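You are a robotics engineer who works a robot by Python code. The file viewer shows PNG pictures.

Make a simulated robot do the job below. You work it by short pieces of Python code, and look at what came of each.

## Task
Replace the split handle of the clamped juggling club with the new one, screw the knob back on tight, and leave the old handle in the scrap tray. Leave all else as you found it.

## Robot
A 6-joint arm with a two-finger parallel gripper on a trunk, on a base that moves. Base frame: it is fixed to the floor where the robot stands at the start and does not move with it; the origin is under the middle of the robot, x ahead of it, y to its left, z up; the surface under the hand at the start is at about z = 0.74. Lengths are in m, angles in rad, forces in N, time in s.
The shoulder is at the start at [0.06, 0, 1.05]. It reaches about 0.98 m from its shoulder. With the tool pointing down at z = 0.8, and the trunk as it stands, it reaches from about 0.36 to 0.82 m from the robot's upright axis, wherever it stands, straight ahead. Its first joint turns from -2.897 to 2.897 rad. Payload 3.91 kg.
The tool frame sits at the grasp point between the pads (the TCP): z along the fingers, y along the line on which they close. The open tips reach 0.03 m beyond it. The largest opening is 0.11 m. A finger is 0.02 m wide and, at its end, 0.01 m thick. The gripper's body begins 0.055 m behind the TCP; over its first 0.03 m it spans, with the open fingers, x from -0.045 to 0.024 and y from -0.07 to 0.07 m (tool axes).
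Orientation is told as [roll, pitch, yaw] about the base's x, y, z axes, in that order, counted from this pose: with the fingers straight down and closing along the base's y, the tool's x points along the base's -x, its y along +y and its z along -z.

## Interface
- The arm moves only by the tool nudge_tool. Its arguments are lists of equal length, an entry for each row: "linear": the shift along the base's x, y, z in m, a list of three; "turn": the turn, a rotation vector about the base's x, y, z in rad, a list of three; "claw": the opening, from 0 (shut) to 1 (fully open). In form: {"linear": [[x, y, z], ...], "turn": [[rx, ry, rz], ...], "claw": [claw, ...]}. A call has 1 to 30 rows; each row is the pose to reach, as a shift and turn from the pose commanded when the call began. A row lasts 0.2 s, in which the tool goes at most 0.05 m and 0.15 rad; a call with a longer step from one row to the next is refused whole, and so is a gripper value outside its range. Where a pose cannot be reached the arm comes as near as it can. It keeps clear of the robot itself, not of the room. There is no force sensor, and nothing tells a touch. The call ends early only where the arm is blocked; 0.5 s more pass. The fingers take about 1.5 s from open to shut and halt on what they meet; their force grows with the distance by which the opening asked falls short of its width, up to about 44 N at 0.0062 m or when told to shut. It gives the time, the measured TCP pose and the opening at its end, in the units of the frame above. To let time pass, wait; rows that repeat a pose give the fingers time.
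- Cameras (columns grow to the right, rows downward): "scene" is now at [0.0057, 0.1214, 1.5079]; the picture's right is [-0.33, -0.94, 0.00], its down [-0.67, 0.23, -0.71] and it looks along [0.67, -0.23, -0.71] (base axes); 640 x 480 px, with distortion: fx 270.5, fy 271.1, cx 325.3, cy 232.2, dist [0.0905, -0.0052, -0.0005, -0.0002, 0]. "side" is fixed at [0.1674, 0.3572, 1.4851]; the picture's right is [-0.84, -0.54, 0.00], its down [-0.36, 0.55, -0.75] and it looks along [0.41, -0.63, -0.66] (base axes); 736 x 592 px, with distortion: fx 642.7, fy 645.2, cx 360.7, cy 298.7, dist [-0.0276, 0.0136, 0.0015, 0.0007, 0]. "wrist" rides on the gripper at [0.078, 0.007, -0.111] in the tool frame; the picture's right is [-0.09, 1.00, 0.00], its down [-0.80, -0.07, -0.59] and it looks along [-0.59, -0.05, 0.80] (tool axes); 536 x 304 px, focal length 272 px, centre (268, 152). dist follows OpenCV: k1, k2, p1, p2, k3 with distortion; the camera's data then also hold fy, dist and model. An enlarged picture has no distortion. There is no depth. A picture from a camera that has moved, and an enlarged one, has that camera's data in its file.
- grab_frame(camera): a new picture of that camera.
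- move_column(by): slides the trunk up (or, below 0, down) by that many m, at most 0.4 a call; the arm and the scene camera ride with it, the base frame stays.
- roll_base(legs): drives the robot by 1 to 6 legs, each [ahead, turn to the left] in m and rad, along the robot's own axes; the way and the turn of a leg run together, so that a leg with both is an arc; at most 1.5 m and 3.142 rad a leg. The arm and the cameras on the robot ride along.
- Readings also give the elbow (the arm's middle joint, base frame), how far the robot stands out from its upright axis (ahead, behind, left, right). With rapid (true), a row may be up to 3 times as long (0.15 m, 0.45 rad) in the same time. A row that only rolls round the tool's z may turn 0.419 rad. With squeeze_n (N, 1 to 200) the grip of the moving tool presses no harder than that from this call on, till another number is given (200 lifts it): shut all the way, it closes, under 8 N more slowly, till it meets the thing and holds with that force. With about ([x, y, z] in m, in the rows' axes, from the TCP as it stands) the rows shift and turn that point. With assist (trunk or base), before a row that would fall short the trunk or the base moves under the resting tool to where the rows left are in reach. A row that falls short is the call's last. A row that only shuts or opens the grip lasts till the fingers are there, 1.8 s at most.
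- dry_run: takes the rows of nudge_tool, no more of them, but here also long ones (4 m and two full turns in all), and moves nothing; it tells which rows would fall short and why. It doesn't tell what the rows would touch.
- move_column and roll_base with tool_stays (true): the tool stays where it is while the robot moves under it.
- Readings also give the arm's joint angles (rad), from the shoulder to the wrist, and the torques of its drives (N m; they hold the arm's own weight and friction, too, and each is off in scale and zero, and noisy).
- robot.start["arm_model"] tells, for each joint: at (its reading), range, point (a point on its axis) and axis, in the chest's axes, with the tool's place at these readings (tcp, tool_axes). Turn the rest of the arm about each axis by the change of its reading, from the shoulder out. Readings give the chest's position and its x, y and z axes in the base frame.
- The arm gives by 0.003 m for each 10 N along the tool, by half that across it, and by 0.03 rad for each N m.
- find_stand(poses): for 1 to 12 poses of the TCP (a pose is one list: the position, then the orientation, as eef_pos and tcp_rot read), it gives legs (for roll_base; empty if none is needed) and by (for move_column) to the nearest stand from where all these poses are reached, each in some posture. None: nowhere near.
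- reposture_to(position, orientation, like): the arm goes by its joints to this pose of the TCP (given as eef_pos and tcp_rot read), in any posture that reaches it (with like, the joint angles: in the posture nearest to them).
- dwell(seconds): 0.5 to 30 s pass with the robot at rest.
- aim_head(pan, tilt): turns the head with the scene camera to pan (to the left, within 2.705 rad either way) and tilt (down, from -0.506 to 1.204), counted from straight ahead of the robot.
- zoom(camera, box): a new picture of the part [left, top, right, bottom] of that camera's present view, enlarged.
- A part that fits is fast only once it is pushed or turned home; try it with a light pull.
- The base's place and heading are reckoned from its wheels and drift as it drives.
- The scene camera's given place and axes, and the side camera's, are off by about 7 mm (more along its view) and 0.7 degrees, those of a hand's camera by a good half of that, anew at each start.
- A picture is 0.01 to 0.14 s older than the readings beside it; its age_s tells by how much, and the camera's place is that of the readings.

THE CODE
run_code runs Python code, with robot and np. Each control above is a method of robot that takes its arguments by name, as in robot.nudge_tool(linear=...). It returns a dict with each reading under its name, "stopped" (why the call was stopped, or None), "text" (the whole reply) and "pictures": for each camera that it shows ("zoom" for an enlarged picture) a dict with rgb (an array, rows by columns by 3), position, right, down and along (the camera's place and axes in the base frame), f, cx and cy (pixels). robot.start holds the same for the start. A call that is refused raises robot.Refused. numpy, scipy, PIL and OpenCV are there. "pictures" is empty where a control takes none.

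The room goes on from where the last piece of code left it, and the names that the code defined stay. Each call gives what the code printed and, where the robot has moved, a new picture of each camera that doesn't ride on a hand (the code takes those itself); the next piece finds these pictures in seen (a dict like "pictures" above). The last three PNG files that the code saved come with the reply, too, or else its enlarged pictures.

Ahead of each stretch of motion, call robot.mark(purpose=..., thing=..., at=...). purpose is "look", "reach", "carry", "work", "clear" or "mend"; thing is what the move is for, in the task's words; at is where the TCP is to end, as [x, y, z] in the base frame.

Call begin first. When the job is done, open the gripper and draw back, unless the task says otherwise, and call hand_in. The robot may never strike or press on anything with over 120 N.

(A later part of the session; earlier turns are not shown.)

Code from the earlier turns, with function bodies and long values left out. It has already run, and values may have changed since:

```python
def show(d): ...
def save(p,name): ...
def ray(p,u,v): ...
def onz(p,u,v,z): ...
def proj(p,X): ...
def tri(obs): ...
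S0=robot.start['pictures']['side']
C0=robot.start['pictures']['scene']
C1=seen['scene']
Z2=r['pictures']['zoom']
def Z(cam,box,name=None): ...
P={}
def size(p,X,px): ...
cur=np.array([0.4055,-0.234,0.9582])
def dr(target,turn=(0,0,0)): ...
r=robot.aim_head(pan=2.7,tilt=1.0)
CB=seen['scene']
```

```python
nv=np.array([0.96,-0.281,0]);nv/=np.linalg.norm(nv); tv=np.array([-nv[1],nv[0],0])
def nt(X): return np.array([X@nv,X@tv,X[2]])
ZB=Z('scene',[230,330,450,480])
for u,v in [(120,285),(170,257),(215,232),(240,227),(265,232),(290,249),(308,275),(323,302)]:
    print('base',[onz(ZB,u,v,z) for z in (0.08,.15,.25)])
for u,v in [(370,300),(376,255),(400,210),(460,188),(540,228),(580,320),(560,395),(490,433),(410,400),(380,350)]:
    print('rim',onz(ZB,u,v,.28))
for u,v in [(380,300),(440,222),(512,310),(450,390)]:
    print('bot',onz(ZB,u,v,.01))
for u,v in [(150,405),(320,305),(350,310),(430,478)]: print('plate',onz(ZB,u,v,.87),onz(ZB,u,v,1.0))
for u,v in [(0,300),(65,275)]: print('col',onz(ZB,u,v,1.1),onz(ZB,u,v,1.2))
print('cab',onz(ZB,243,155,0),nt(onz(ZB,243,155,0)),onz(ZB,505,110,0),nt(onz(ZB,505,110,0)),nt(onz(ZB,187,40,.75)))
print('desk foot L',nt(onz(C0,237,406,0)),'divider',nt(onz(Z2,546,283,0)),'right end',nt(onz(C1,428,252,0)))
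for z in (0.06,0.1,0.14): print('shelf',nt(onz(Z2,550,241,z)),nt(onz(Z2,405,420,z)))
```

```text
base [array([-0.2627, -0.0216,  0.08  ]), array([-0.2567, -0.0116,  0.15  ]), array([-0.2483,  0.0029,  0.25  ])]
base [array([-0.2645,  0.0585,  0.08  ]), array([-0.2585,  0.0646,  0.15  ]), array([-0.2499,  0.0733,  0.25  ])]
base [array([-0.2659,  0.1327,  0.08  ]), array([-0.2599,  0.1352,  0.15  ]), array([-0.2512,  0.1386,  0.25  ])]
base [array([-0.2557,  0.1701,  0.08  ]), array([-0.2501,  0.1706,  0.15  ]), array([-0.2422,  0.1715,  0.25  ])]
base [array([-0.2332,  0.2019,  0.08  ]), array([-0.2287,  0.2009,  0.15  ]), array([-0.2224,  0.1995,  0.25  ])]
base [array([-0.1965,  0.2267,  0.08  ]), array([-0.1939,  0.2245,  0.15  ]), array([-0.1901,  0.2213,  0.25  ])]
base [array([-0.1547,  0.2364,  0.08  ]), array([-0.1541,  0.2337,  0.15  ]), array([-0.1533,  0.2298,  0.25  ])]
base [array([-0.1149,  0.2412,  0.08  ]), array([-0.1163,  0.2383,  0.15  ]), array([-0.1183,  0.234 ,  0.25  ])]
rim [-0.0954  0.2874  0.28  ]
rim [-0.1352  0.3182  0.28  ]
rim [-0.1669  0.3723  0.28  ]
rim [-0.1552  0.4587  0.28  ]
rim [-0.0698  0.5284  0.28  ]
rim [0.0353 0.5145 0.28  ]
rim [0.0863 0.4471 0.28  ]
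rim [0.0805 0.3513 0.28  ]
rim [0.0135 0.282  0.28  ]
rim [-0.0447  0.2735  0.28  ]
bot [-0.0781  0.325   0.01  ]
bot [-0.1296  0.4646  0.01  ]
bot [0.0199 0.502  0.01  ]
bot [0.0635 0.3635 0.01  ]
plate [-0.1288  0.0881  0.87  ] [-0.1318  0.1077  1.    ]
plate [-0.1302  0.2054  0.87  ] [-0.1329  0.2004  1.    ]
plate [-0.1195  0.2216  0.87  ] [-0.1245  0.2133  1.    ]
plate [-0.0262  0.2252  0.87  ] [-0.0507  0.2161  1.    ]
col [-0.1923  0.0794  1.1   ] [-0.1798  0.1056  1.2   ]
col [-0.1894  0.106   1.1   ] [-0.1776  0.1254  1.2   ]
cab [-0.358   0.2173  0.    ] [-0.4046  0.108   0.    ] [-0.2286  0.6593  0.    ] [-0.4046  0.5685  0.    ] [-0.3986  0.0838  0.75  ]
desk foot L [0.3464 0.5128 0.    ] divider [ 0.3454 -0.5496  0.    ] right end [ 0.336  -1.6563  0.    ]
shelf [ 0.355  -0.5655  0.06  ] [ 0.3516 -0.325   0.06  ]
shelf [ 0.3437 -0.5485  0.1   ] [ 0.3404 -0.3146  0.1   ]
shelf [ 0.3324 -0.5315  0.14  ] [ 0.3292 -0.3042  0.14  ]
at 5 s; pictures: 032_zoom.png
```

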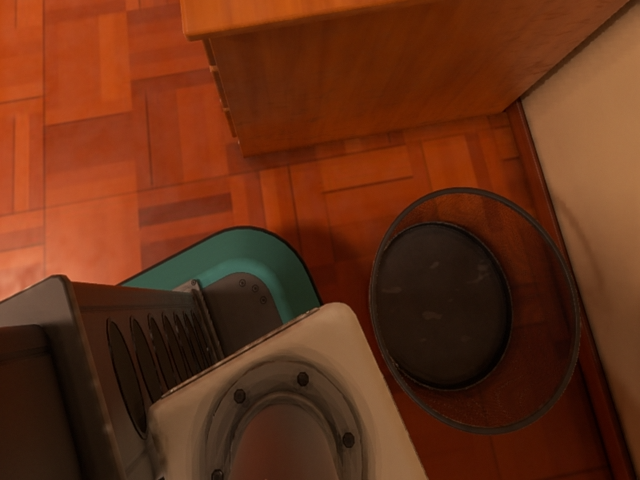

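```python
def rr(x0,x1,y0,y1,r,n=8):
    out=[]
    for cx,cy,a0 in [(x1-r,y1-r,0),(x0+r,y1-r,np.pi/2),(x0+r,y0+r,np.pi),(x1-r,y0+r,1.5*np.pi)]:
        for a in np.linspace(a0,a0+np.pi/2,n): out.append((cx+r*np.cos(a),cy+r*np.sin(a)))
    out=np.array(out); res=[]
    for a,b in zip(out,np.roll(out,-1,0)):
        m=max(1,int(np.linalg.norm(b-a)/.02))
        res+= [a+(b-a)*i/m for i in range(m)]
    return np.array(res)
BASE=np.vstack([rr(-.26,.26,-.243,.243,.1),[(x,s*.263) for x in(-.08,-.04,0,.04,.08) for s in(1,-1)]])
TRUNK=np.vstack([rr(-.13,.172,-.143,.225,.04),rr(-.2,-.1,-.11,.11,.01)])
def step(p,a,th,s=1):
    x,y,h=p;a*=s;th*=s
    c=a*np.sinc(th/2/np.pi); return np.array([x+c*np.cos(h+th/2),y+c*np.sin(h+th/2),h+th])
def W(pts,p):
    c,s=np.cos(p[2]),np.sin(p[2]);return pts@np.array([[c,s],[-s,c]])+p[:2]
def clear(p):
    B=W(BASE,p);T=W(TRUNK,p)
    def cab(Q,t0):
        n=Q@nv[:2];t=Q@tv[:2];dn=n+.40;dt=t0-t
        return np.where((dn>0)|(dt>0),np.hypot(np.maximum(dn,0),np.maximum(dt,0)),np.maximum(dn,dt)).min()
    return np.array([np.linalg.norm(B-[-.035,.405],axis=1).min()-.115,cab(B,.10),cab(T,.06),.345-(B@nv[:2]).max(),.284-(T@nv[:2]).max(),np.linalg.norm(T-[.17,-.198],axis=1).min()-.045])
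def path(legs,p=np.zeros(3),N=10):
    cs=[]
    for a,th in legs:
        for s in np.linspace(0,1,N+1)[1:]: cs.append(clear(step(p,a,th,s)))
        p=step(p,a,th)
    return p,np.min(cs,0)
print('start',clear(np.zeros(3)))
for legs in ([(0,.464),(-.168,0),(0,-.464)],[(-.1,.45),(-.24,-.45)],[(-.08,.4),(-.14,0),(-.12,-.6)],[(-.04,.35),(-.18,0.1),(-.12,-.65)],[(-.05,0),(-.05,.5),(-.12,0),(-.12,-.7)],[(0,.3),(-.2,.1),(-.14,-.6)]):
    print(legs,*path(legs))
from scipy.optimize import differential_evolution
def cost(v):
    legs=[(v[0],v[1]),(v[2],v[3]),(v[4],v[5])]
    p,c=path(legs,N=6)
    sh=p[:2]+.06*np.array([np.cos(p[2]),np.sin(p[2])]);d=np.array([.17,-.198])-sh
    az=np.arctan2(d[1],d[0])-p[2];D=np.linalg.norm(d)
    return -min(c.min(),.026)*30-c[[0,1]].sum()*2+10*max(0,.39-D)+10*max(0,D-.44)+max(0,-az)+.05*(abs(v[1])+abs(v[3])+abs(v[5]))
res=differential_evolution(cost,[(-.15,0),(0,.7),(-.3,0),(-.4,.6),(-.2,0),(-1,0)],maxiter=40,popsize=10,seed=1,polish=False)
v=res.x;legs=[(v[0],v[1]),(v[2],v[3]),(v[4],v[5])];print(np.round(legs,3),*path(legs))
```

```text
start [0.0271 0.1073 0.1804 0.0515 0.0885 0.0175]
[(0, 0.464), (-0.168, 0), (0, -0.464)] [-0.1502 -0.0752  0.    ] [0.0167 0.0489 0.0815 0.0305 0.0766 0.0217]
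[(-0.1, 0.45), (-0.24, -0.45)] [-0.3286 -0.0752  0.    ] [0.0153 0.0221 0.0221 0.0574 0.0955 0.025 ]
[(-0.08, 0.4), (-0.14, 0), (-0.12, -0.6)] [-0.3244 -0.0821 -0.2   ] [0.0171 0.0176 0.0137 0.0559 0.0939 0.0239]
[(-0.04, 0.35), (-0.18, 0.1), (-0.12, -0.65)] [-0.3219 -0.0917 -0.2   ] [0.0198 0.0275 0.0233 0.0524 0.0903 0.0222]
[(-0.05, 0), (-0.05, 0.5), (-0.12, 0), (-0.12, -0.7)] [-0.3195 -0.0873 -0.2   ] [0.0002 0.0243 0.0188 0.0563 0.0933 0.0193]
[(0, 0.3), (-0.2, 0.1), (-0.14, -0.6)] [-0.325  -0.0823 -0.2   ] [0.0194 0.0176 0.014  0.033  0.0772 0.0202]
[[-0.149  0.39 ]
 [-0.148  0.205]
 [-0.028 -0.8  ]] [-0.3019 -0.1037 -0.2048] [0.0231 0.0383 0.0358 0.0626 0.1005 0.0263]
at 5 s; pictures: none, as the robot has not moved
```

```python
legs=[(-.15,.39),(-.16,.25),(-.03,-.85)]
print(path(legs))
robot.mark(purpose='reach',thing='a stand from which the clamped club is in reach',at=[0.4055,-0.234,0.9582])
r=robot.roll_base(legs=[list(l) for l in legs[:2]],tool_stays=True); print(r['text'])
```

```text
(array([-0.3135, -0.1137, -0.21  ]), array([0.0231, 0.0383, 0.0441, 0.0626, 0.1006, 0.0264]))
time: 11.9
eef_pos: [0.4047, -0.2366, 0.959]
tcp_rot: [0.001, 0.004, -0.004]
gripper_width: 0.1099
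joint angles: [0.785, 0.513, 0.0, 1.778, 0.002, 0.853, -0.438]
joint torques: [-0.04, -19.18, 0.04, -7.73, -0.07, -0.02, -0.07]
elbow: [0.1319, -0.1063, 1.3819]
trunk travel left (down, up): [-0.475, 0.135]
robot x, y, heading: [-0.1318, -0.0265, 0.343]
stands out: [0.495, 0.26, 0.271, 0.446]
chest position: [-0.1323, -0.0304, 1.05]
chest axes: [[0.9412, 0.3378, -0.0001], [-0.3378, 0.9412, 0.0], [0.0001, 0.0, 1.0]]
head pan, tilt: [2.7, 1.0]
stopped in leg 1: the robot was blocked (the scanner: something stands in the base's way); the commanded pose is now the measured one
at 12 s; pictures: scene, side
```

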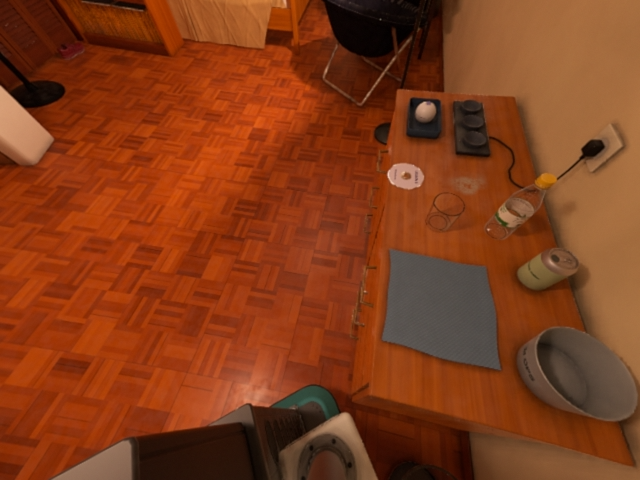

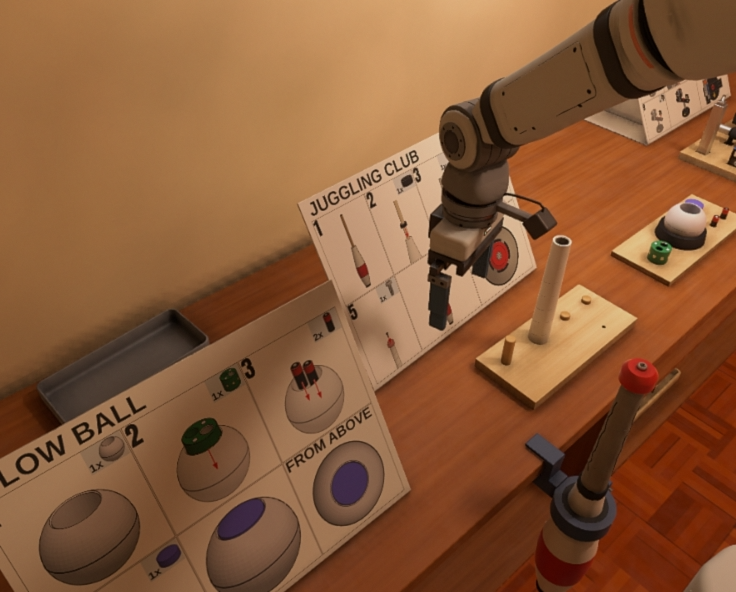

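```python
CB2=seen['scene']
ZB2=Z('scene',[270,300,480,480],'a.png')
print({a:b for a,b in ZB2.items() if a!='rgb'})
print(clear(np.array([-.1318,-.0265,.343])))
print('top corner',tri([(CB2,352,400),(CB,294,317)]))
```

```text
{'position': array([-0.3292,  0.093 ,  1.4907]), 'right': array([0.0969, 0.9953, 0.    ]), 'down': array([ 0.8376, -0.0816, -0.5402]), 'along': array([-0.5377,  0.0523, -0.8415]), 'f': 779.4, 'cx': 182.9, 'cy': -189.0, 'age_s': 0.13}
[0.0288 0.0541 0.0627 0.1507 0.1958 0.101 ]
top corner (array([-0.35  ,  0.173 ,  0.7811]), [0.02048715679850752, 0.02048715679850748])
at 12 s; pictures: a.png
```

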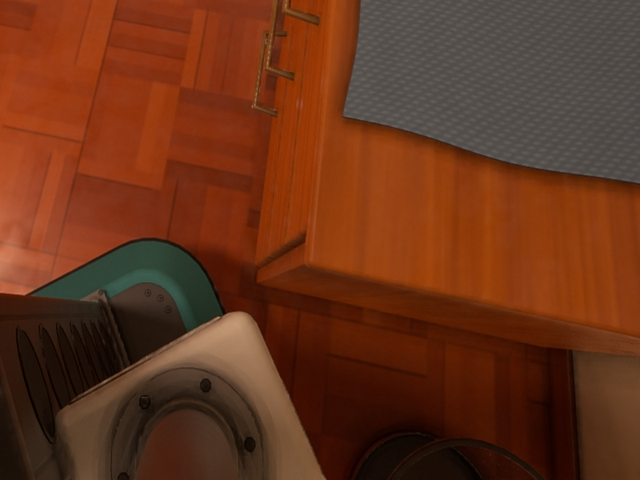

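```python
print('floor corner',nt(onz(ZB2,257,281,0)))
X,e=tri([(ZB2,307,263),(ZB,187,40)]);print('top corner',X,nt(X),e)
for z in(.7,.75): print(nt(onz(ZB2,307,263,z)),nt(onz(ZB,187,40,z)))
print('handles',[nt(onz(ZB2,253,106,z)) for z in (.15,.3)])
print('base side',onz(ZB2,222,310,.15), 'gap',np.linalg.norm(onz(ZB2,222,305,.1)-onz(ZB2,257,281,.1)))
p0=np.array([-.1318,-.0265,.343])
for legs in ([(0,.35),(-.2,0),(0,-.8)],[(0,.4),(-.22,0),(0,-.8)],[(0,.45),(-.22,0),(0,-.85)],[(0,.55),(-.22,0),(0,-.9)],[(0,-.6)]):
    p,c=path(legs,p0);sh=p[:2]+.06*np.array([np.cos(p[2]),np.sin(p[2])])
    print(legs,p,c,np.linalg.norm(sh-[.17,-.198]))
```

```text
floor corner [-0.4058  0.1082  0.    ]
top corner [-0.3513  0.1929  0.7783] [-0.3913  0.0864  0.7783] [0.0010338840513742828, 0.0010338840513742435]
[-0.3975  0.0972  0.7   ] [-0.4128  0.0804  0.7   ]
[-0.394   0.0908  0.75  ] [-0.3986  0.0838  0.75  ]
handles [array([-0.6428,  0.0569,  0.15  ]), array([-0.6091,  0.0502,  0.3   ])]
base side [-0.3253  0.1494  0.15  ] gap 0.0625582671836679
[(0, 0.35), (-0.2, 0), (0, -0.8)] [-0.2857 -0.1543 -0.107 ] [0.0129 0.0499 0.0608 0.1496 0.1956 0.1032] 0.39776460984154977
[(0, 0.4), (-0.22, 0), (0, -0.8)] [-0.2938 -0.1753 -0.057 ] [0.0129 0.0497 0.0607 0.1496 0.1956 0.1035] 0.40437330487098794
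[(0, 0.45), (-0.22, 0), (0, -0.85)] [-0.2862 -0.1832 -0.057 ] [0.0129 0.0498 0.0608 0.1496 0.1956 0.1039] 0.3964361150670709
[(0, 0.55), (-0.22, 0), (0, -0.9)] [-0.2698 -0.1979 -0.007 ] [0.013  0.0498 0.0611 0.1497 0.1957 0.1047] 0.3797587371902043
[(0, -0.6)] [-0.1318 -0.0265 -0.257 ] [0.0351 0.0113 0.0667 0.1528 0.1966 0.0948] 0.2895477640707816
at 12 s; pictures: none, as the robot has not moved
```

```python
legs=[(-.035,.4),(-.17,0),(-.02,-.88)]
print(path(legs,p0))
r=robot.roll_base(legs=[list(l) for l in legs],tool_stays=True); print(r['text'])
```

```text
(array([-0.3052, -0.1652, -0.137 ]), array([0.0229, 0.0468, 0.0578, 0.1527, 0.1984, 0.1052]))
time: 15.0
eef_pos: [0.4048, -0.2362, 0.9589]
tcp_rot: [0.002, 0.005, 0.001]
gripper_width: 0.1099
joint angles: [0.805, 0.518, 0.0, 1.772, 0.0, 0.857, -0.438]
joint torques: [-0.1, -19.28, 0.08, -7.67, -0.08, -0.02, -0.05]
elbow: [0.1315, -0.1073, 1.3772]
trunk travel left (down, up): [-0.475, 0.135]
robot x, y, heading: [-0.1361, -0.0294, 0.367]
stands out: [0.49, 0.26, 0.271, 0.454]
chest position: [-0.1349, -0.0322, 1.0482]
chest axes: [[0.9335, 0.3586, -0.0001], [-0.3586, 0.9335, 0.0], [0.0001, 0.0, 1.0]]
head pan, tilt: [2.7, 1.0]
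stopped in leg 1: the robot was blocked (the scanner: something stands in the base's way); the commanded pose is now the measured one
at 15 s; pictures: scene, side
```

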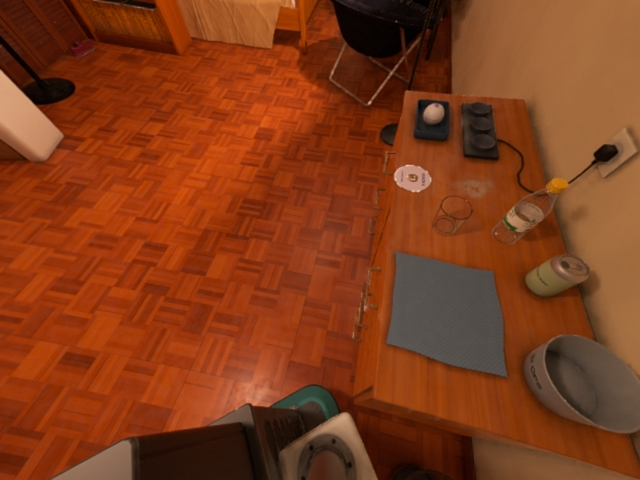

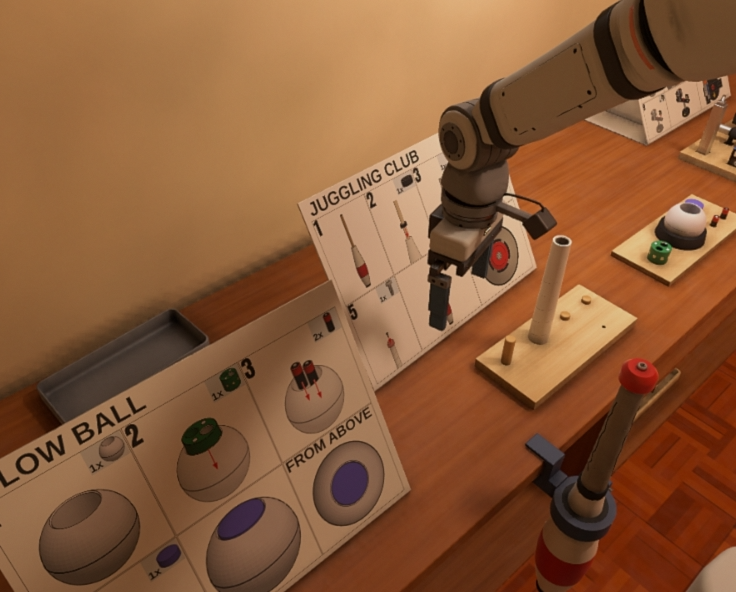

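```python
p0=np.array([-.1361,-.0294,.367])
print(path([(-.14,0)],p0))
r=robot.roll_base(legs=[[-.14,0]],tool_stays=True); print(r['text'])
```

```text
(array([-0.2668, -0.0796,  0.367 ]), array([0.0341, 0.0378, 0.044 , 0.1646, 0.2101, 0.1113]))
time: 18.4
eef_pos: [0.4023, -0.2364, 0.9583]
tcp_rot: [0.002, 0.006, 0.001]
gripper_width: 0.1099
joint angles: [0.646, 0.75, 0.0, 1.347, 0.0, 1.049, -0.281]
joint torques: [-0.04, -24.15, 0.01, -8.31, -0.05, -0.12, -0.08]
elbow: [0.0767, -0.1411, 1.3161]
trunk travel left (down, up): [-0.475, 0.135]
robot x, y, heading: [-0.2673, -0.0796, 0.367]
stands out: [0.627, 0.26, 0.271, 0.454]
chest position: [-0.2683, -0.0815, 1.05]
chest axes: [[0.9333, 0.3592, 0.0002], [-0.3592, 0.9333, 0.0], [-0.0002, -0.0001, 1.0]]
head pan, tilt: [2.7, 1.0]
at 18 s; pictures: scene, side
```

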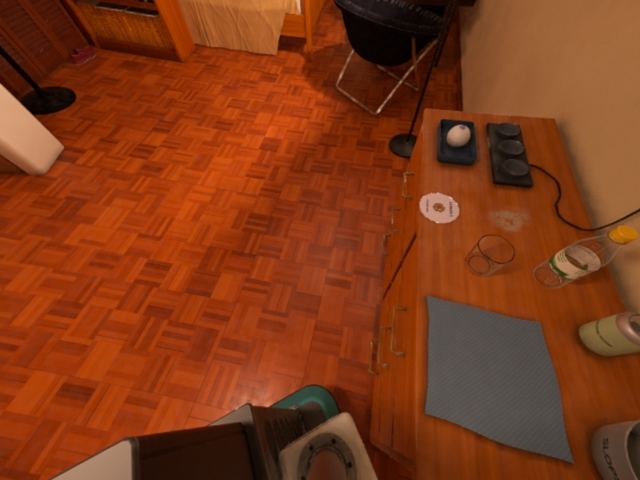

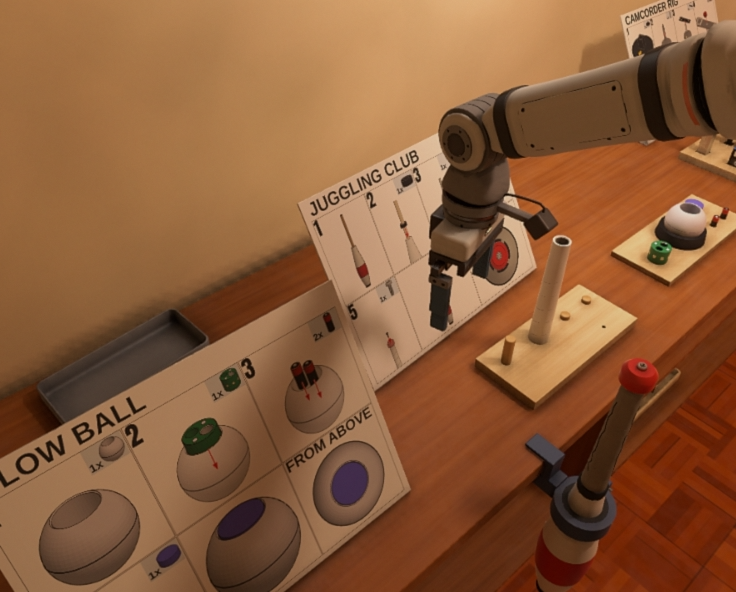

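```python
from scipy.spatial.transform import Rotation as Rot, Slerp
R0=np.diag([-1.,1,-1])
def Rof(rpy): return Rot.from_euler('xyz',rpy).as_matrix()@R0
def Rz(a): return Rot.from_rotvec([0,0,a]).as_matrix()
ST={}
def sync(r):
    ST['p']=np.array(r['eef_pos']); ST['R']=Rof(r['tcp_rot']); ST['last']=r
def brief(r):
    print('t',r['time'],'pos',r['eef_pos'],'rot',r['tcp_rot'],'w',r['gripper_width'],'q',r['joint angles'],'tq',r['joint torques'],'chest',r['chest position'][2],'STOP' if r['stopped'] else '',r['stopped'] or '')
def send(rows,quiet=False,**kw):
    # rows: (pos, R, claw), absolute
    for i in range(0,len(rows),30):
        ch=rows[i:i+30]
        lin=[[float(x) for x in (p-ST['p'])] for p,R,c in ch]
        tr=[[float(x) for x in Rot.from_matrix(R@ST['R'].T).as_rotvec()] for p,R,c in ch]
        r=robot.nudge_tool(linear=lin,turn=tr,claw=[float(c) for p,R,c in ch],**kw)
        ST['last']=r; ST['c']=ch[-1][2]
        if r['stopped']:
            sync(r); print(r['text']); return r
        ST['p']=np.array(ch[-1][0],float); ST['R']=ch[-1][1]
    if not quiet: brief(r)
    return r
def ease(s): return s*s*(3-2*s)
def down(yaw): return Rz(yaw)@R0
def curve(pts,yaw=None,claw=None,v=.035,w=.14,n=None,**kw):
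    # Bezier through control points from the commanded pose, tool down, yaw absolute (unwrapped)
    P_=np.array([ST['p']]+[np.array(q,float) for q in pts])
    y0=ST['yaw']; y1=y0 if yaw is None else yaw; c0=ST['c']; c1=c0 if claw is None else claw
    def bez(s):
        Q=P_.copy()
        while len(Q)>1: Q=Q[:-1]*(1-s)+Q[1:]*s
        return Q[0]
    ss=np.linspace(0,1,200);B=np.array([bez(s) for s in ss]);L=np.r_[0,np.cumsum(np.linalg.norm(np.diff(B,axis=0),axis=1))]
    if n is None: n=int(max(1,np.ceil(L[-1]/v*1.25),np.ceil(abs(y1-y0)/w)))
    rows=[]
    for i in range(1,n+1):
        u=i/n; e=.5*u+.5*ease(u)
        s=np.interp(e*L[-1],L,ss) if L[-1]>1e-9 else 1
        rows.append((bez(s),down(y0+(y1-y0)*u),c1))
    r=send(rows,**kw)
    ST['yaw']=y1 if not r['stopped'] else y0+((r['tcp_rot'][2]-y0+np.pi)%(2*np.pi)-np.pi)
    return r
def wpic(name=None,box=None):
    p=(robot.zoom(camera='wrist',box=box)['pictures']['zoom'] if box else robot.grab_frame(camera='wrist')['pictures']['wrist'])
    p=dict(p);p['tp']=np.array(ST['last']['eef_pos']);p['tR']=Rof(ST['last']['tcp_rot'])
    if name: save(p,name)
    return p
def boxat(p,X,w,h=None):
    u,v=proj(p,X);H,Wd=p['rgb'].shape[:2];h=h or w*H/Wd
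    l=min(max(u-w/2,0),Wd-w);t=min(max(v-h/2,0),H-h);return [float(l),float(t),float(l+w),float(t+h)]
def wz(X,w=90,name=None):
    p=wpic();return wpic(name,boxat(p,X,w))
def sz(X,w=123,name=None): return Z('side',boxat(S0,X,w),name)
robot.mark(purpose='look',thing='the club',at=[0.4023,-0.2364,0.9583])
r=robot.aim_head(pan=-0.75,tilt=0.7)
sync(r);ST['yaw']=r['tcp_rot'][2];ST['c']=1.0;brief(r)
C2=robot.grab_frame(camera='scene')['pictures']['scene']
robot.mark(purpose='reach',thing='the screw in the knob',at=[0.17,-0.198,1.01])
r=curve([[0.37,-0.23,1.09],[0.185,-0.2,1.085]],yaw=-0.9,claw=0.3)
WA=wpic('a.png'); WA2=wz(P['screw'],120,'b.png')
Z('side',[290,120,550,400],'c.png');
```

```text
t 21.6 pos [0.4027, -0.2363, 0.9583] rot [0.002, 0.006, 0.001] w 0.1099 q [0.646, 0.75, 0.0, 1.347, 0.0, 1.049, -0.281] tq [-0.14, -23.96, 0.13, -8.4, -0.06, -0.03, -0.05] chest 1.0499  
t 24.1 pos [0.1832, -0.198, 1.086] rot [0.002, -0.002, -0.902] w 0.0332 q [0.707, 0.103, 0.0, 1.991, 0.002, 1.044, 0.562] tq [0.3, -12.19, 0.0, -8.57, 0.02, -0.13, -0.06] chest 1.0499
at 24 s; pictures: scene, side, a.png, b.png, c.png
```

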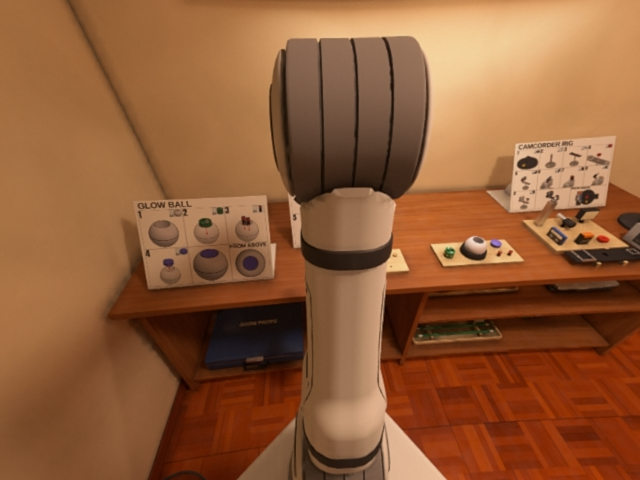

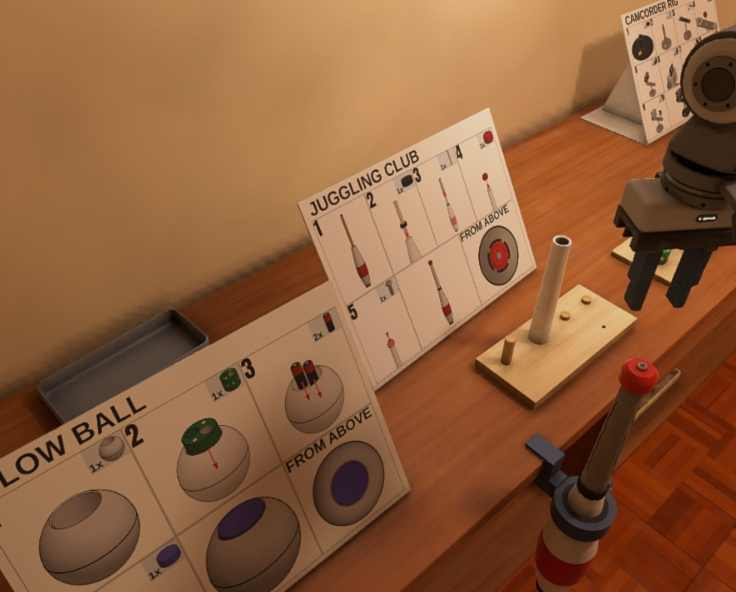

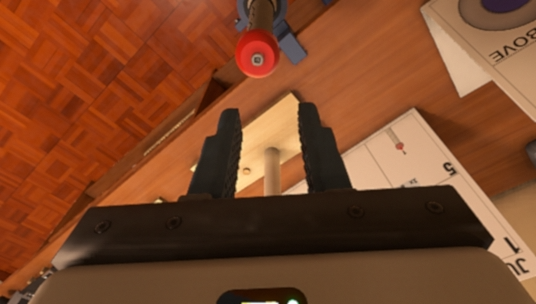

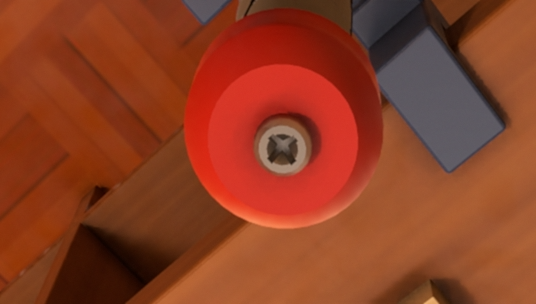

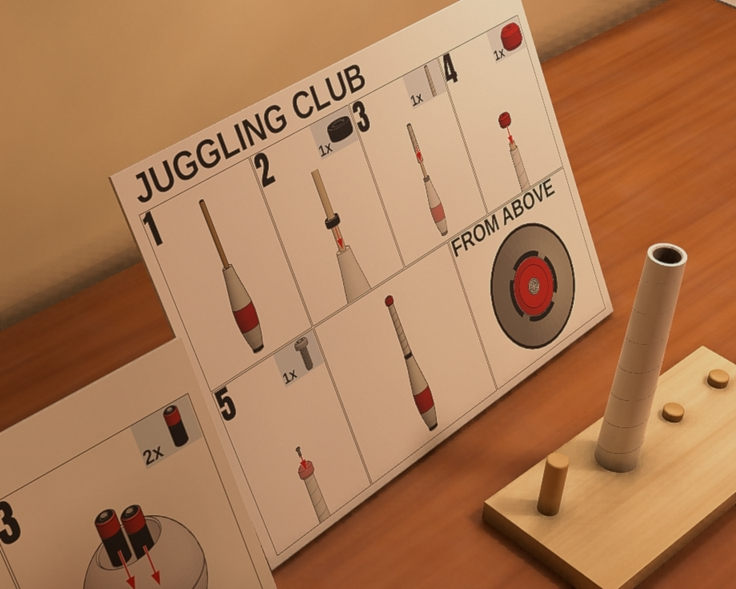

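```python
Z('side',[370,130,500,235],'a.png'); Z('side',[350,260,470,380],'b.png')
WF1=wpic('c.png',[180,70,360,172])
for z in (.97,.98,.99): print(onz(WA2,283,148,z))
print({a:b for a,b in WA2.items() if a!='rgb'})
```

```text
[ 0.1731 -0.199   0.97  ]
[ 0.1716 -0.1961  0.98  ]
[ 0.1702 -0.1932  0.99  ]
{'position': array([ 0.1402, -0.1336,  1.1968]), 'right': array([0.8374, 0.5466, 0.0024]), 'down': array([ 0.4379, -0.6737,  0.5954]), 'along': array([ 0.327 , -0.4975, -0.8035]), 'f': 1212.5, 'cx': 330.0, 'cy': 559.8, 'age_s': 0.135, 'tp': array([ 0.1832, -0.198 ,  1.086 ]), 'tR': array([[-0.62  ,  0.7846,  0.0028],
       [ 0.7846,  0.62  , -0.0003],
       [-0.002 ,  0.002 , -1.    ]])}
at 24 s; pictures: a.png, b.png, c.png
```

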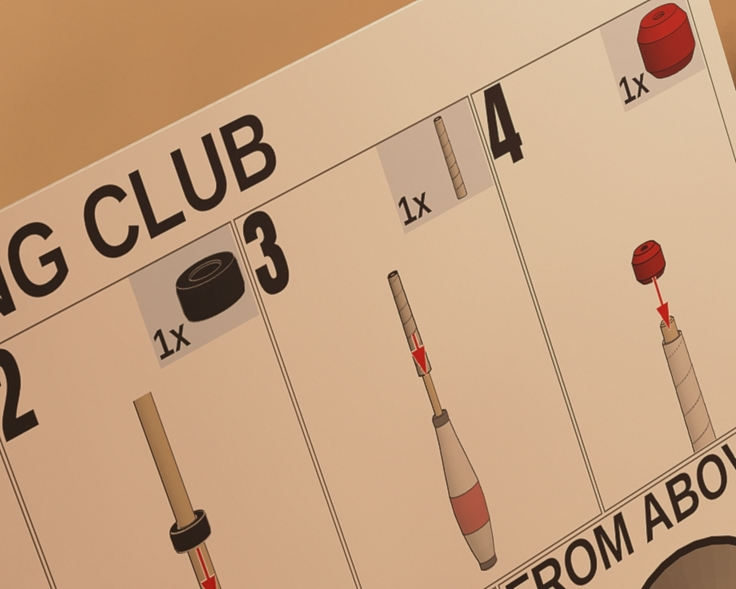

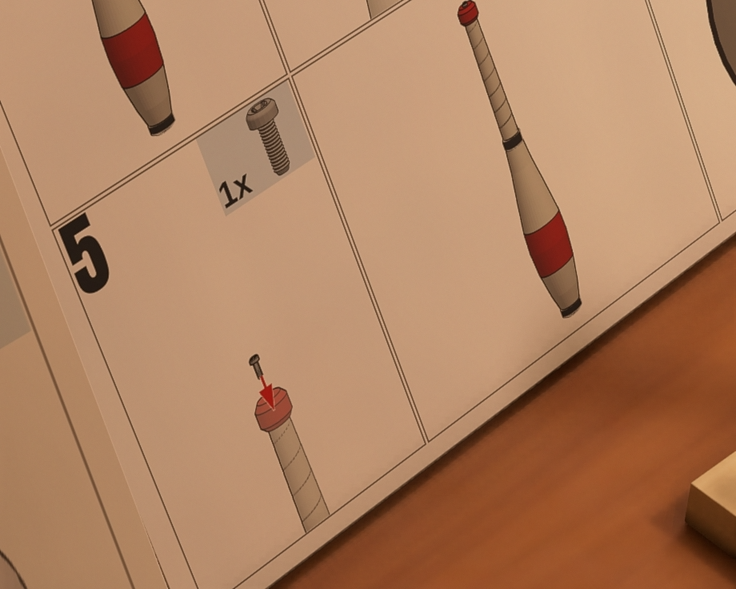

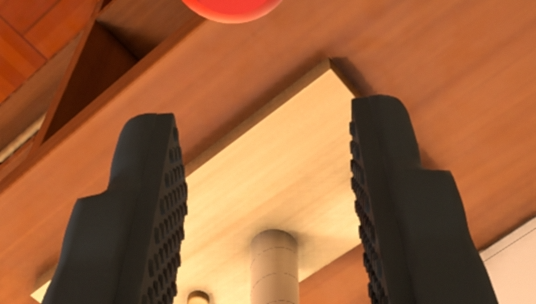

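```python
r=curve([[0.174,-0.198,1.055]],yaw=-2.1,claw=0.22,w=.3) if False else None
def tryc(*a,**k):
    try: return curve(*a,**k)
    except robot.Refused as e:
        print('refused',e); k['w']=.14; return curve(*a,**k)
tryc([[0.174,-0.198,1.055]],yaw=-2.1,claw=0.22,w=.3)
WB2=wz(P['screw'],90,'a.png')
tryc([[0.173,-0.198,1.032]],yaw=-3.25,claw=0.22,w=.3)
WC2=wz(P['screw'],90,'b.png')
SC=sz(P['screw']+[0,0,.01],123,'c.png')
```

```text
refused row 1 steps farther than a row can; nothing moved
t 26.3 pos [0.1728, -0.1971, 1.0555] rot [0.002, -0.002, -2.1] w 0.024 q [0.709, 0.117, 0.0, 2.068, -0.002, 0.956, 1.759] tq [-0.26, -11.58, 0.06, -8.46, -0.1, -0.13, -0.06] chest 1.0499  
refused row 1 steps farther than a row can; nothing moved
t 28.5 pos [0.1714, -0.1972, 1.0318] rot [-0.003, -0.002, 3.029] w 0.024 q [0.712, 0.148, 0.0, 2.1, 0.003, 0.895, 2.906] tq [0.1, -11.93, 0.02, -8.0, -0.07, 0.03, -0.05] chest 1.0499
at 28 s; pictures: scene, side, a.png, b.png, c.png
```

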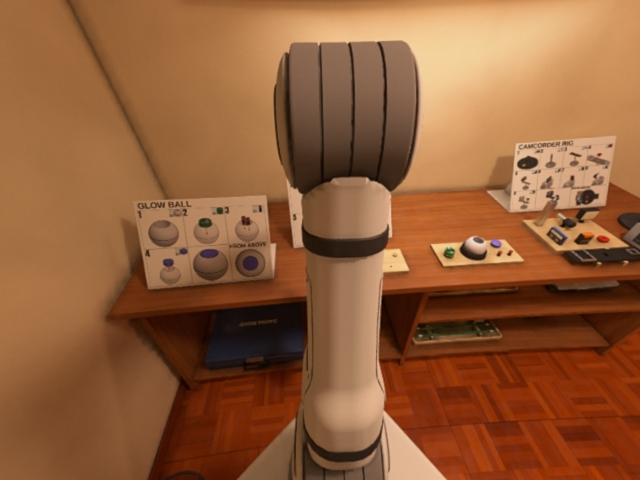

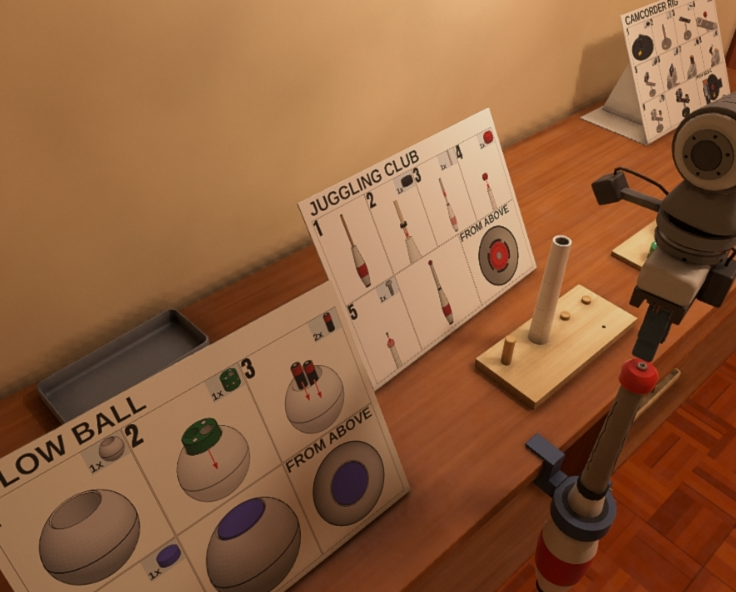

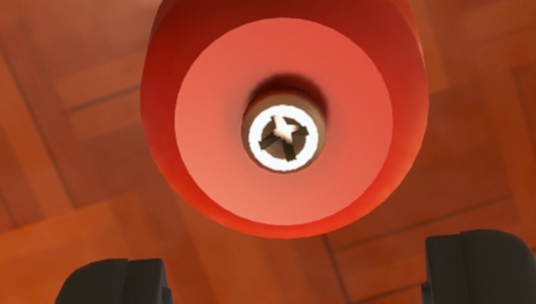

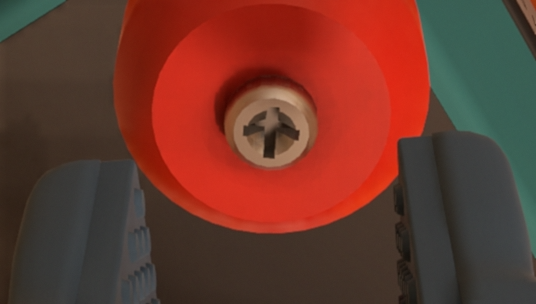

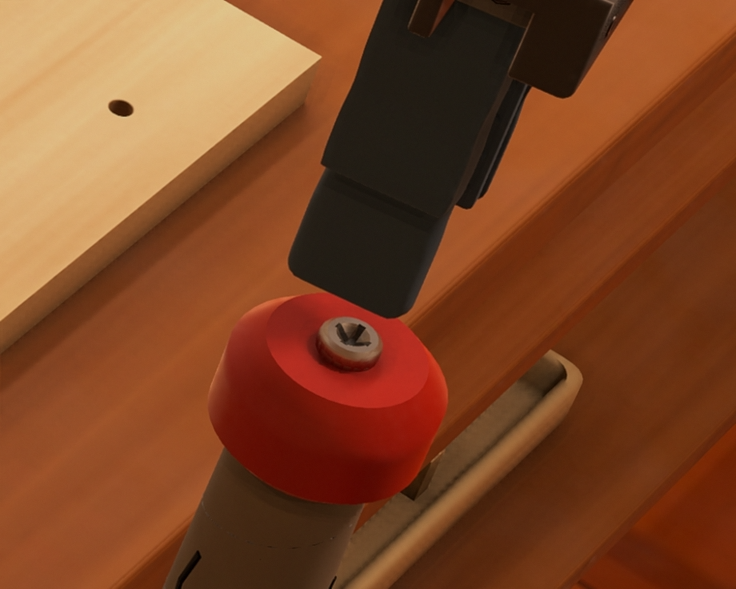

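```python
from scipy.optimize import least_squares
print(tri([(WA2,283,148),(WB2,283.5,137),(WC2,270,131.5)]))
def camT(p):
    # nominal camera pose in tool frame
    Rc=np.array([p['right'],p['down'],p['along']]).T
    return p['tR'].T@(p['position']-p['tp']), p['tR'].T@Rc
for p in (WA2,WB2,WC2): print(camT(p)[0],camT(p)[1][:,2])
def fix(p,d):
    q=dict(p);Rc=np.array([p['right'],p['down'],p['along']]).T
    q['position']=p['position']+p['tR']@d[:3]
    Rc=p['tR']@Rot.from_rotvec(d[3:6]).as_matrix()@p['tR'].T@Rc
    q['right'],q['down'],q['along']=Rc.T;return q
def toolpt(p,x): return p['tp']+p['tR']@np.array(x,float)
OBS={'screw':[(WA2,283,148),(WB2,283.5,137),(WC2,270,131.5)],'ktop':[(WA2,283,136),(WB2,283.5,121.5),(WC2,271,111)]}
# finger tip mid-points (camera side edge)
FING=[(WC2,266,149.5),(WB2,294,247.5),(WF1,262.5,106)]
def resid(v,keys):
    d=v[:6];out=list(d[:3]/.003)+list(d[3:]/.007)
    for i,k in enumerate(keys):
        X=v[6+3*i:9+3*i]
        for p,u,w in OBS[k]:
            q=fix(p,d);dep=(X-q['position'])@q['along']
            out+=list((proj(q,X)-[u,w])*dep/q['f']/.0004)
    for p,u,w in FING:
        q=fix(p,d);X=toolpt(p,[.009,0,.0295]);dep=(X-q['position'])@q['along']
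        out+=list((proj(q,X)-[u,w])*dep/q['f']/np.array([.0003,.001]))
    return np.array(out)
keys=list(OBS);v0=np.r_[np.zeros(6),P['screw'],P['screw']]
s=least_squares(resid,v0,args=(keys,));print(s.x[:6],s.x[6:].reshape(-1,3));print(s.fun.round(1))
print('sd',np.sqrt(np.diag(np.linalg.inv(s.jac.T@s.jac))))
D=s.x[:6]
print('cmd',ST['p'],ST['last']['eef_pos'])
```

```text
(array([ 0.1715, -0.1975,  0.9792]), [0.0011985599159395686, 0.000476088105747584, 0.0008762238372214998])
[ 0.077   0.0064 -0.1109] [-0.5915 -0.0535  0.8046]
[ 0.0774  0.0079 -0.1103] [-0.5915 -0.0537  0.8045]
[ 0.08    0.008  -0.1116] [-0.5924 -0.0528  0.804 ]
[ 0.0007 -0.0009  0.0012  0.0019 -0.0007 -0.0004] [[ 0.1707 -0.1971  0.9766]
 [ 0.1704 -0.1972  0.9709]]
[ 0.2 -0.3  0.4  0.3 -0.1 -0.1  0.1  0.2 -0.  -0.7  0.5  0.5 -0.2  0.8
 -0.4 -1.2  0.5  0.5 -1.5  1.3 -1.4 -0.4  2.6 -1.2]
sd [0.0016 0.0008 0.0023 0.004  0.0061 0.0069 0.0004 0.0003 0.0018 0.0004
 0.0003 0.0019]
cmd [ 0.173 -0.198  1.032] [0.1714, -0.1972, 1.0318]
at 28 s; pictures: none, as the robot has not moved
```

```python
SC2=sz(P['screw']+[0,0,.012],70,'a.png')
for y in(-0.176,): 
    o,d=ray(SC,348,295);print('finger tip mid outer',o+d*(y-o[1])/d[1])
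o,d=ray(SC,351,334);print('screw top',o+d*(-.198-o[1])/d[1])
o,d=ray(SC,348,350);print('knob top',o+d*(-.198-o[1])/d[1])
q=fix(WC2,D)
for z in (.048,.05,.052,.054,.056,.058):
    o,d=ray(q,270,131.5);o=q['tR'].T@(o-q['tp']);d=q['tR'].T@d;print(o+d*(z-o[2])/d[2])
WCf=wpic('b.png')
```

```text
finger tip mid outer [ 0.1721 -0.176   1.009 ]
screw top [ 0.1694 -0.198   0.9808]
knob top [ 0.1688 -0.198   0.977 ]
[0.0031 0.0003 0.048 ]
[0.0021 0.0002 0.05  ]
[0.0012 0.0001 0.052 ]
[0.0002 0.     0.054 ]
[-0.0008 -0.      0.056 ]
[-0.0018 -0.0001  0.058 ]
at 28 s; pictures: a.png, b.png
```

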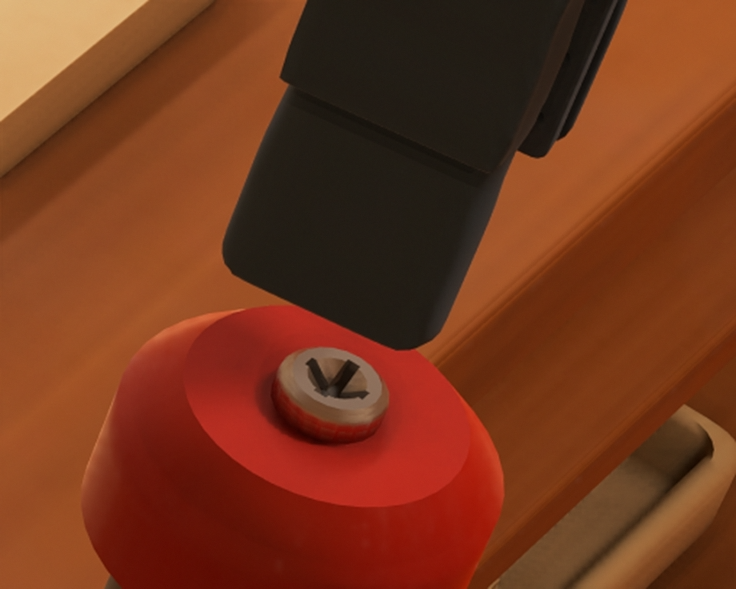

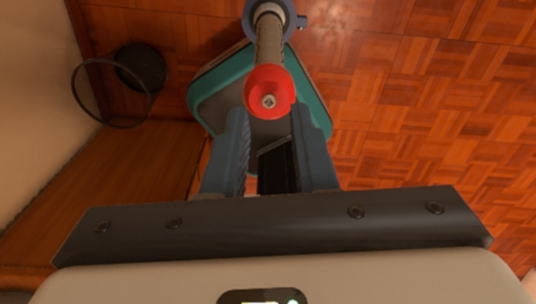

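```python
robot.mark(purpose='reach',thing='the screw in the knob',at=[0.171,-0.197,1.004])
curve([[0.1727,-0.198,1.006]],claw=0.16,v=.012)
SCR=np.array([0.1694,-0.198,0.981])
S_=sz(SCR+[0,0,.005],70,'a.png'); W_=wpic('b.png',[225,75,315,126])
```

```text
t 29.6 pos [0.1716, -0.1983, 1.0068] rot [-0.003, -0.004, 3.029] w 0.0173 q [0.712, 0.187, 0.0, 2.133, 0.003, 0.826, 2.906] tq [0.06, -13.25, 0.07, -7.35, -0.07, -0.08, -0.06] chest 1.05
at 30 s; pictures: scene, side, a.png, b.png
```

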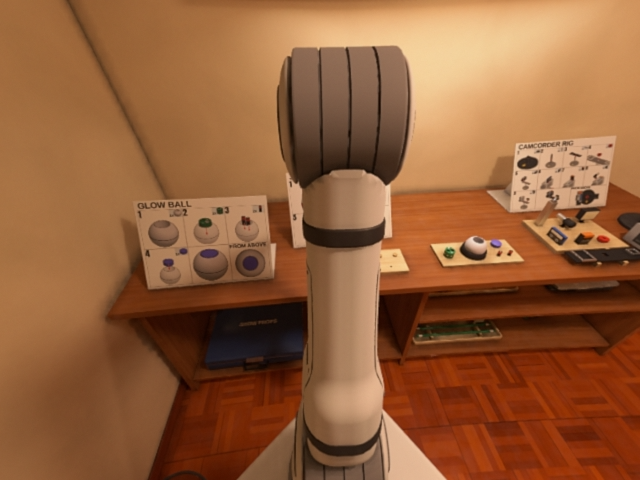

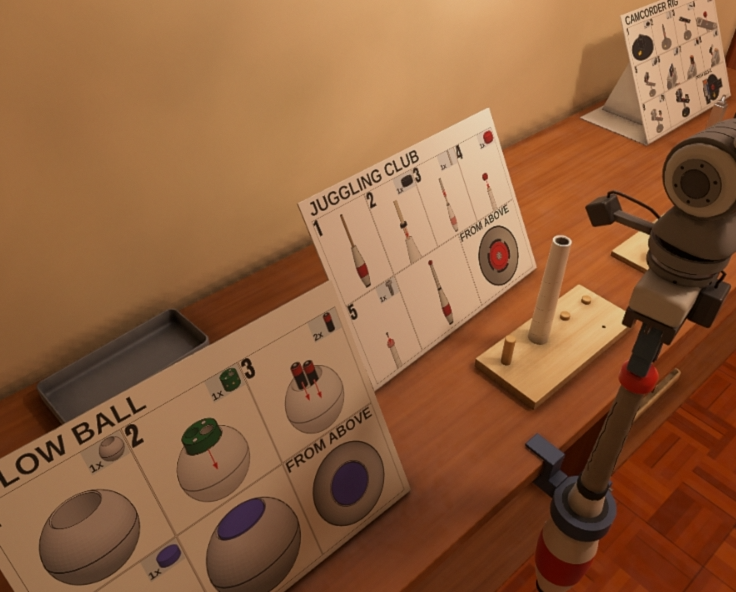

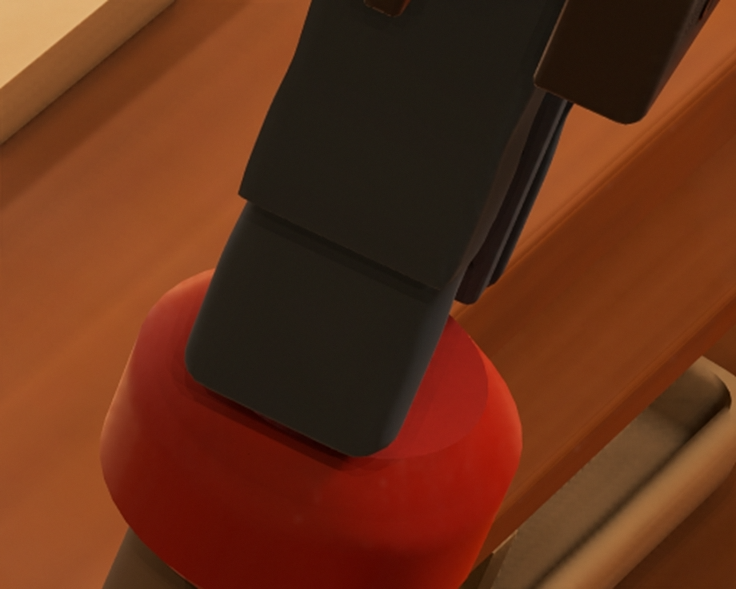

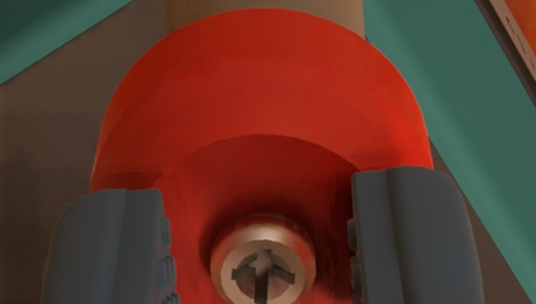

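```python
def intool(p,u,v,z=None,x=None):
    q=fix(p,D);o,d=ray(q,u,v)
    Rc=np.array([p['right'],p['down'],p['along']]).T
    tp=p['position']-p['tR']@np.array([.078,.007,-.111])
    o=q['tR'].T@(o-tp);d=q['tR'].T@d
    return o+d*((z-o[2])/d[2] if z is not None else (x-o[0])/d[0])
print('tip',intool(W_,256.5,180,z=.03),'screw',intool(W_,263,275,x=0),'prev',intool(WC2,270,131.5,x=0))
curve([[0.1727,-0.198,1.0028]],n=2)
S_=sz(SCR+[0,0,.005],70,'a.png'); W_=wpic('b.png',[225,85,315,136])
```

```text
tip [ 0.0085 -0.0002  0.03  ] screw [ 0.     -0.0003  0.0267] prev [ 0.     -0.0008  0.0508]
t 30.3 pos [0.1721, -0.1981, 1.0026] rot [-0.003, -0.002, 3.029] w 0.0173 q [0.712, 0.192, 0.0, 2.138, 0.003, 0.815, 2.906] tq [-0.42, -12.83, 0.02, -7.37, -0.05, -0.07, -0.01] chest 1.0499
at 30 s; pictures: scene, side, a.png, b.png
```

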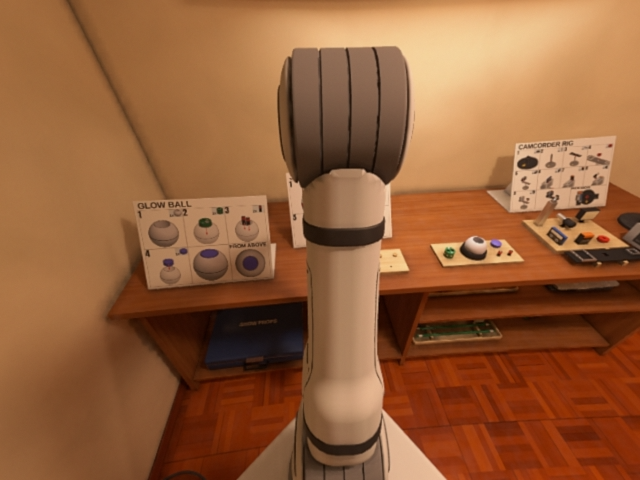

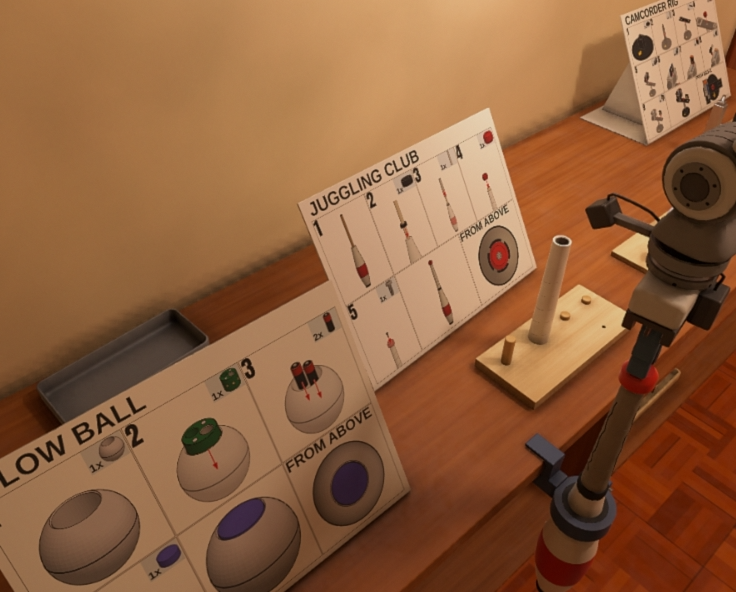

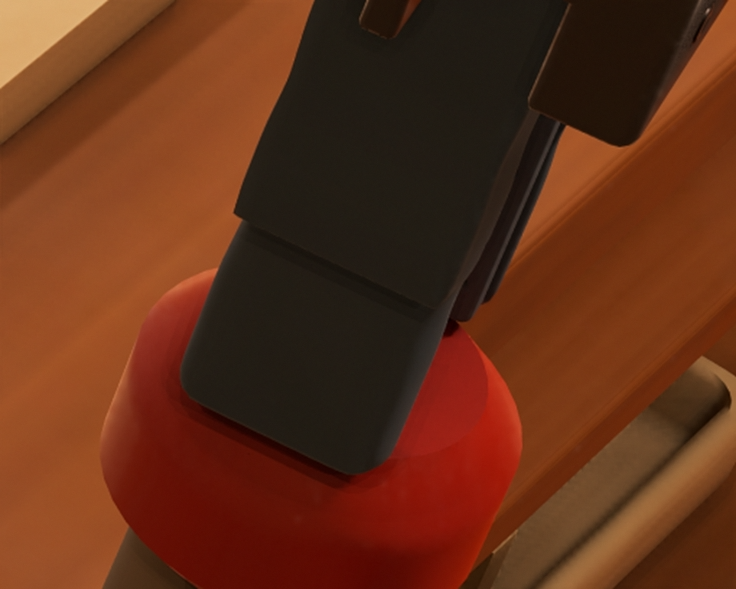

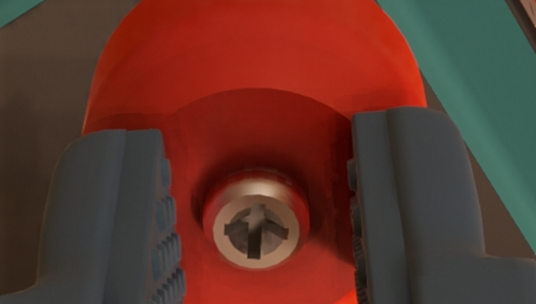

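```python
def grip(c,**kw): return send([(ST['p'].copy(),ST['R'],c)],**kw)
def roll(yaw,w=.41,claw=None,**kw):
    y0=ST['yaw'];n=int(np.ceil(abs(yaw-y0)/w));c=ST['c'] if claw is None else claw
    lin=[[0,0,0]]*n;tr=[[0,0,float((yaw-y0)*(i+1)/n)] for i in range(n)]
    ax=-ST['R'][:,2]
    tr=[[float(x) for x in ax*t[2]] for t in tr]
    r=robot.nudge_tool(linear=lin,turn=tr,claw=[float(c)]*n,**kw);ST['last']=r;ST['c']=c
    if r['stopped']:
        print(r['text']);sync(r);ST['yaw']=yaw+((r['tcp_rot'][2]-yaw+np.pi)%(2*np.pi)-np.pi)
    else:
        ST['yaw']=yaw;ST['R']=Rot.from_rotvec(ax*(yaw-y0)).as_matrix()@ST['R']
    return r
WB=[225,85,315,136]
robot.mark(purpose='work',thing='the screw in the knob (unscrew)',at=[0.171,-0.197,1.003])
grip(0.0)
W1=wpic('a.png',WB)
brief(roll(-1.57,w=.25))
W2=wpic('b.png',WB); S_=sz(SCR+[0,0,.005],70,'c.png')
```

```text
t 30.9 pos [0.1706, -0.1973, 1.0032] rot [-0.003, -0.002, 3.031] w 0.0092 q [0.71, 0.192, 0.0, 2.138, 0.003, 0.815, 2.906] tq [0.67, -13.09, -0.01, -7.51, -0.27, -0.19, -0.13] chest 1.05  
t 32.8 pos [0.1713, -0.1952, 1.003] rot [-0.003, 0.011, -1.568] w 0.0092 q [0.712, 0.19, 0.0, 2.14, 0.012, 0.819, 1.216] tq [2.21, -12.56, 0.1, -9.68, -1.04, -1.14, 0.02] chest 1.0487
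at 33 s; pictures: scene, side, a.png, b.png, c.png
```

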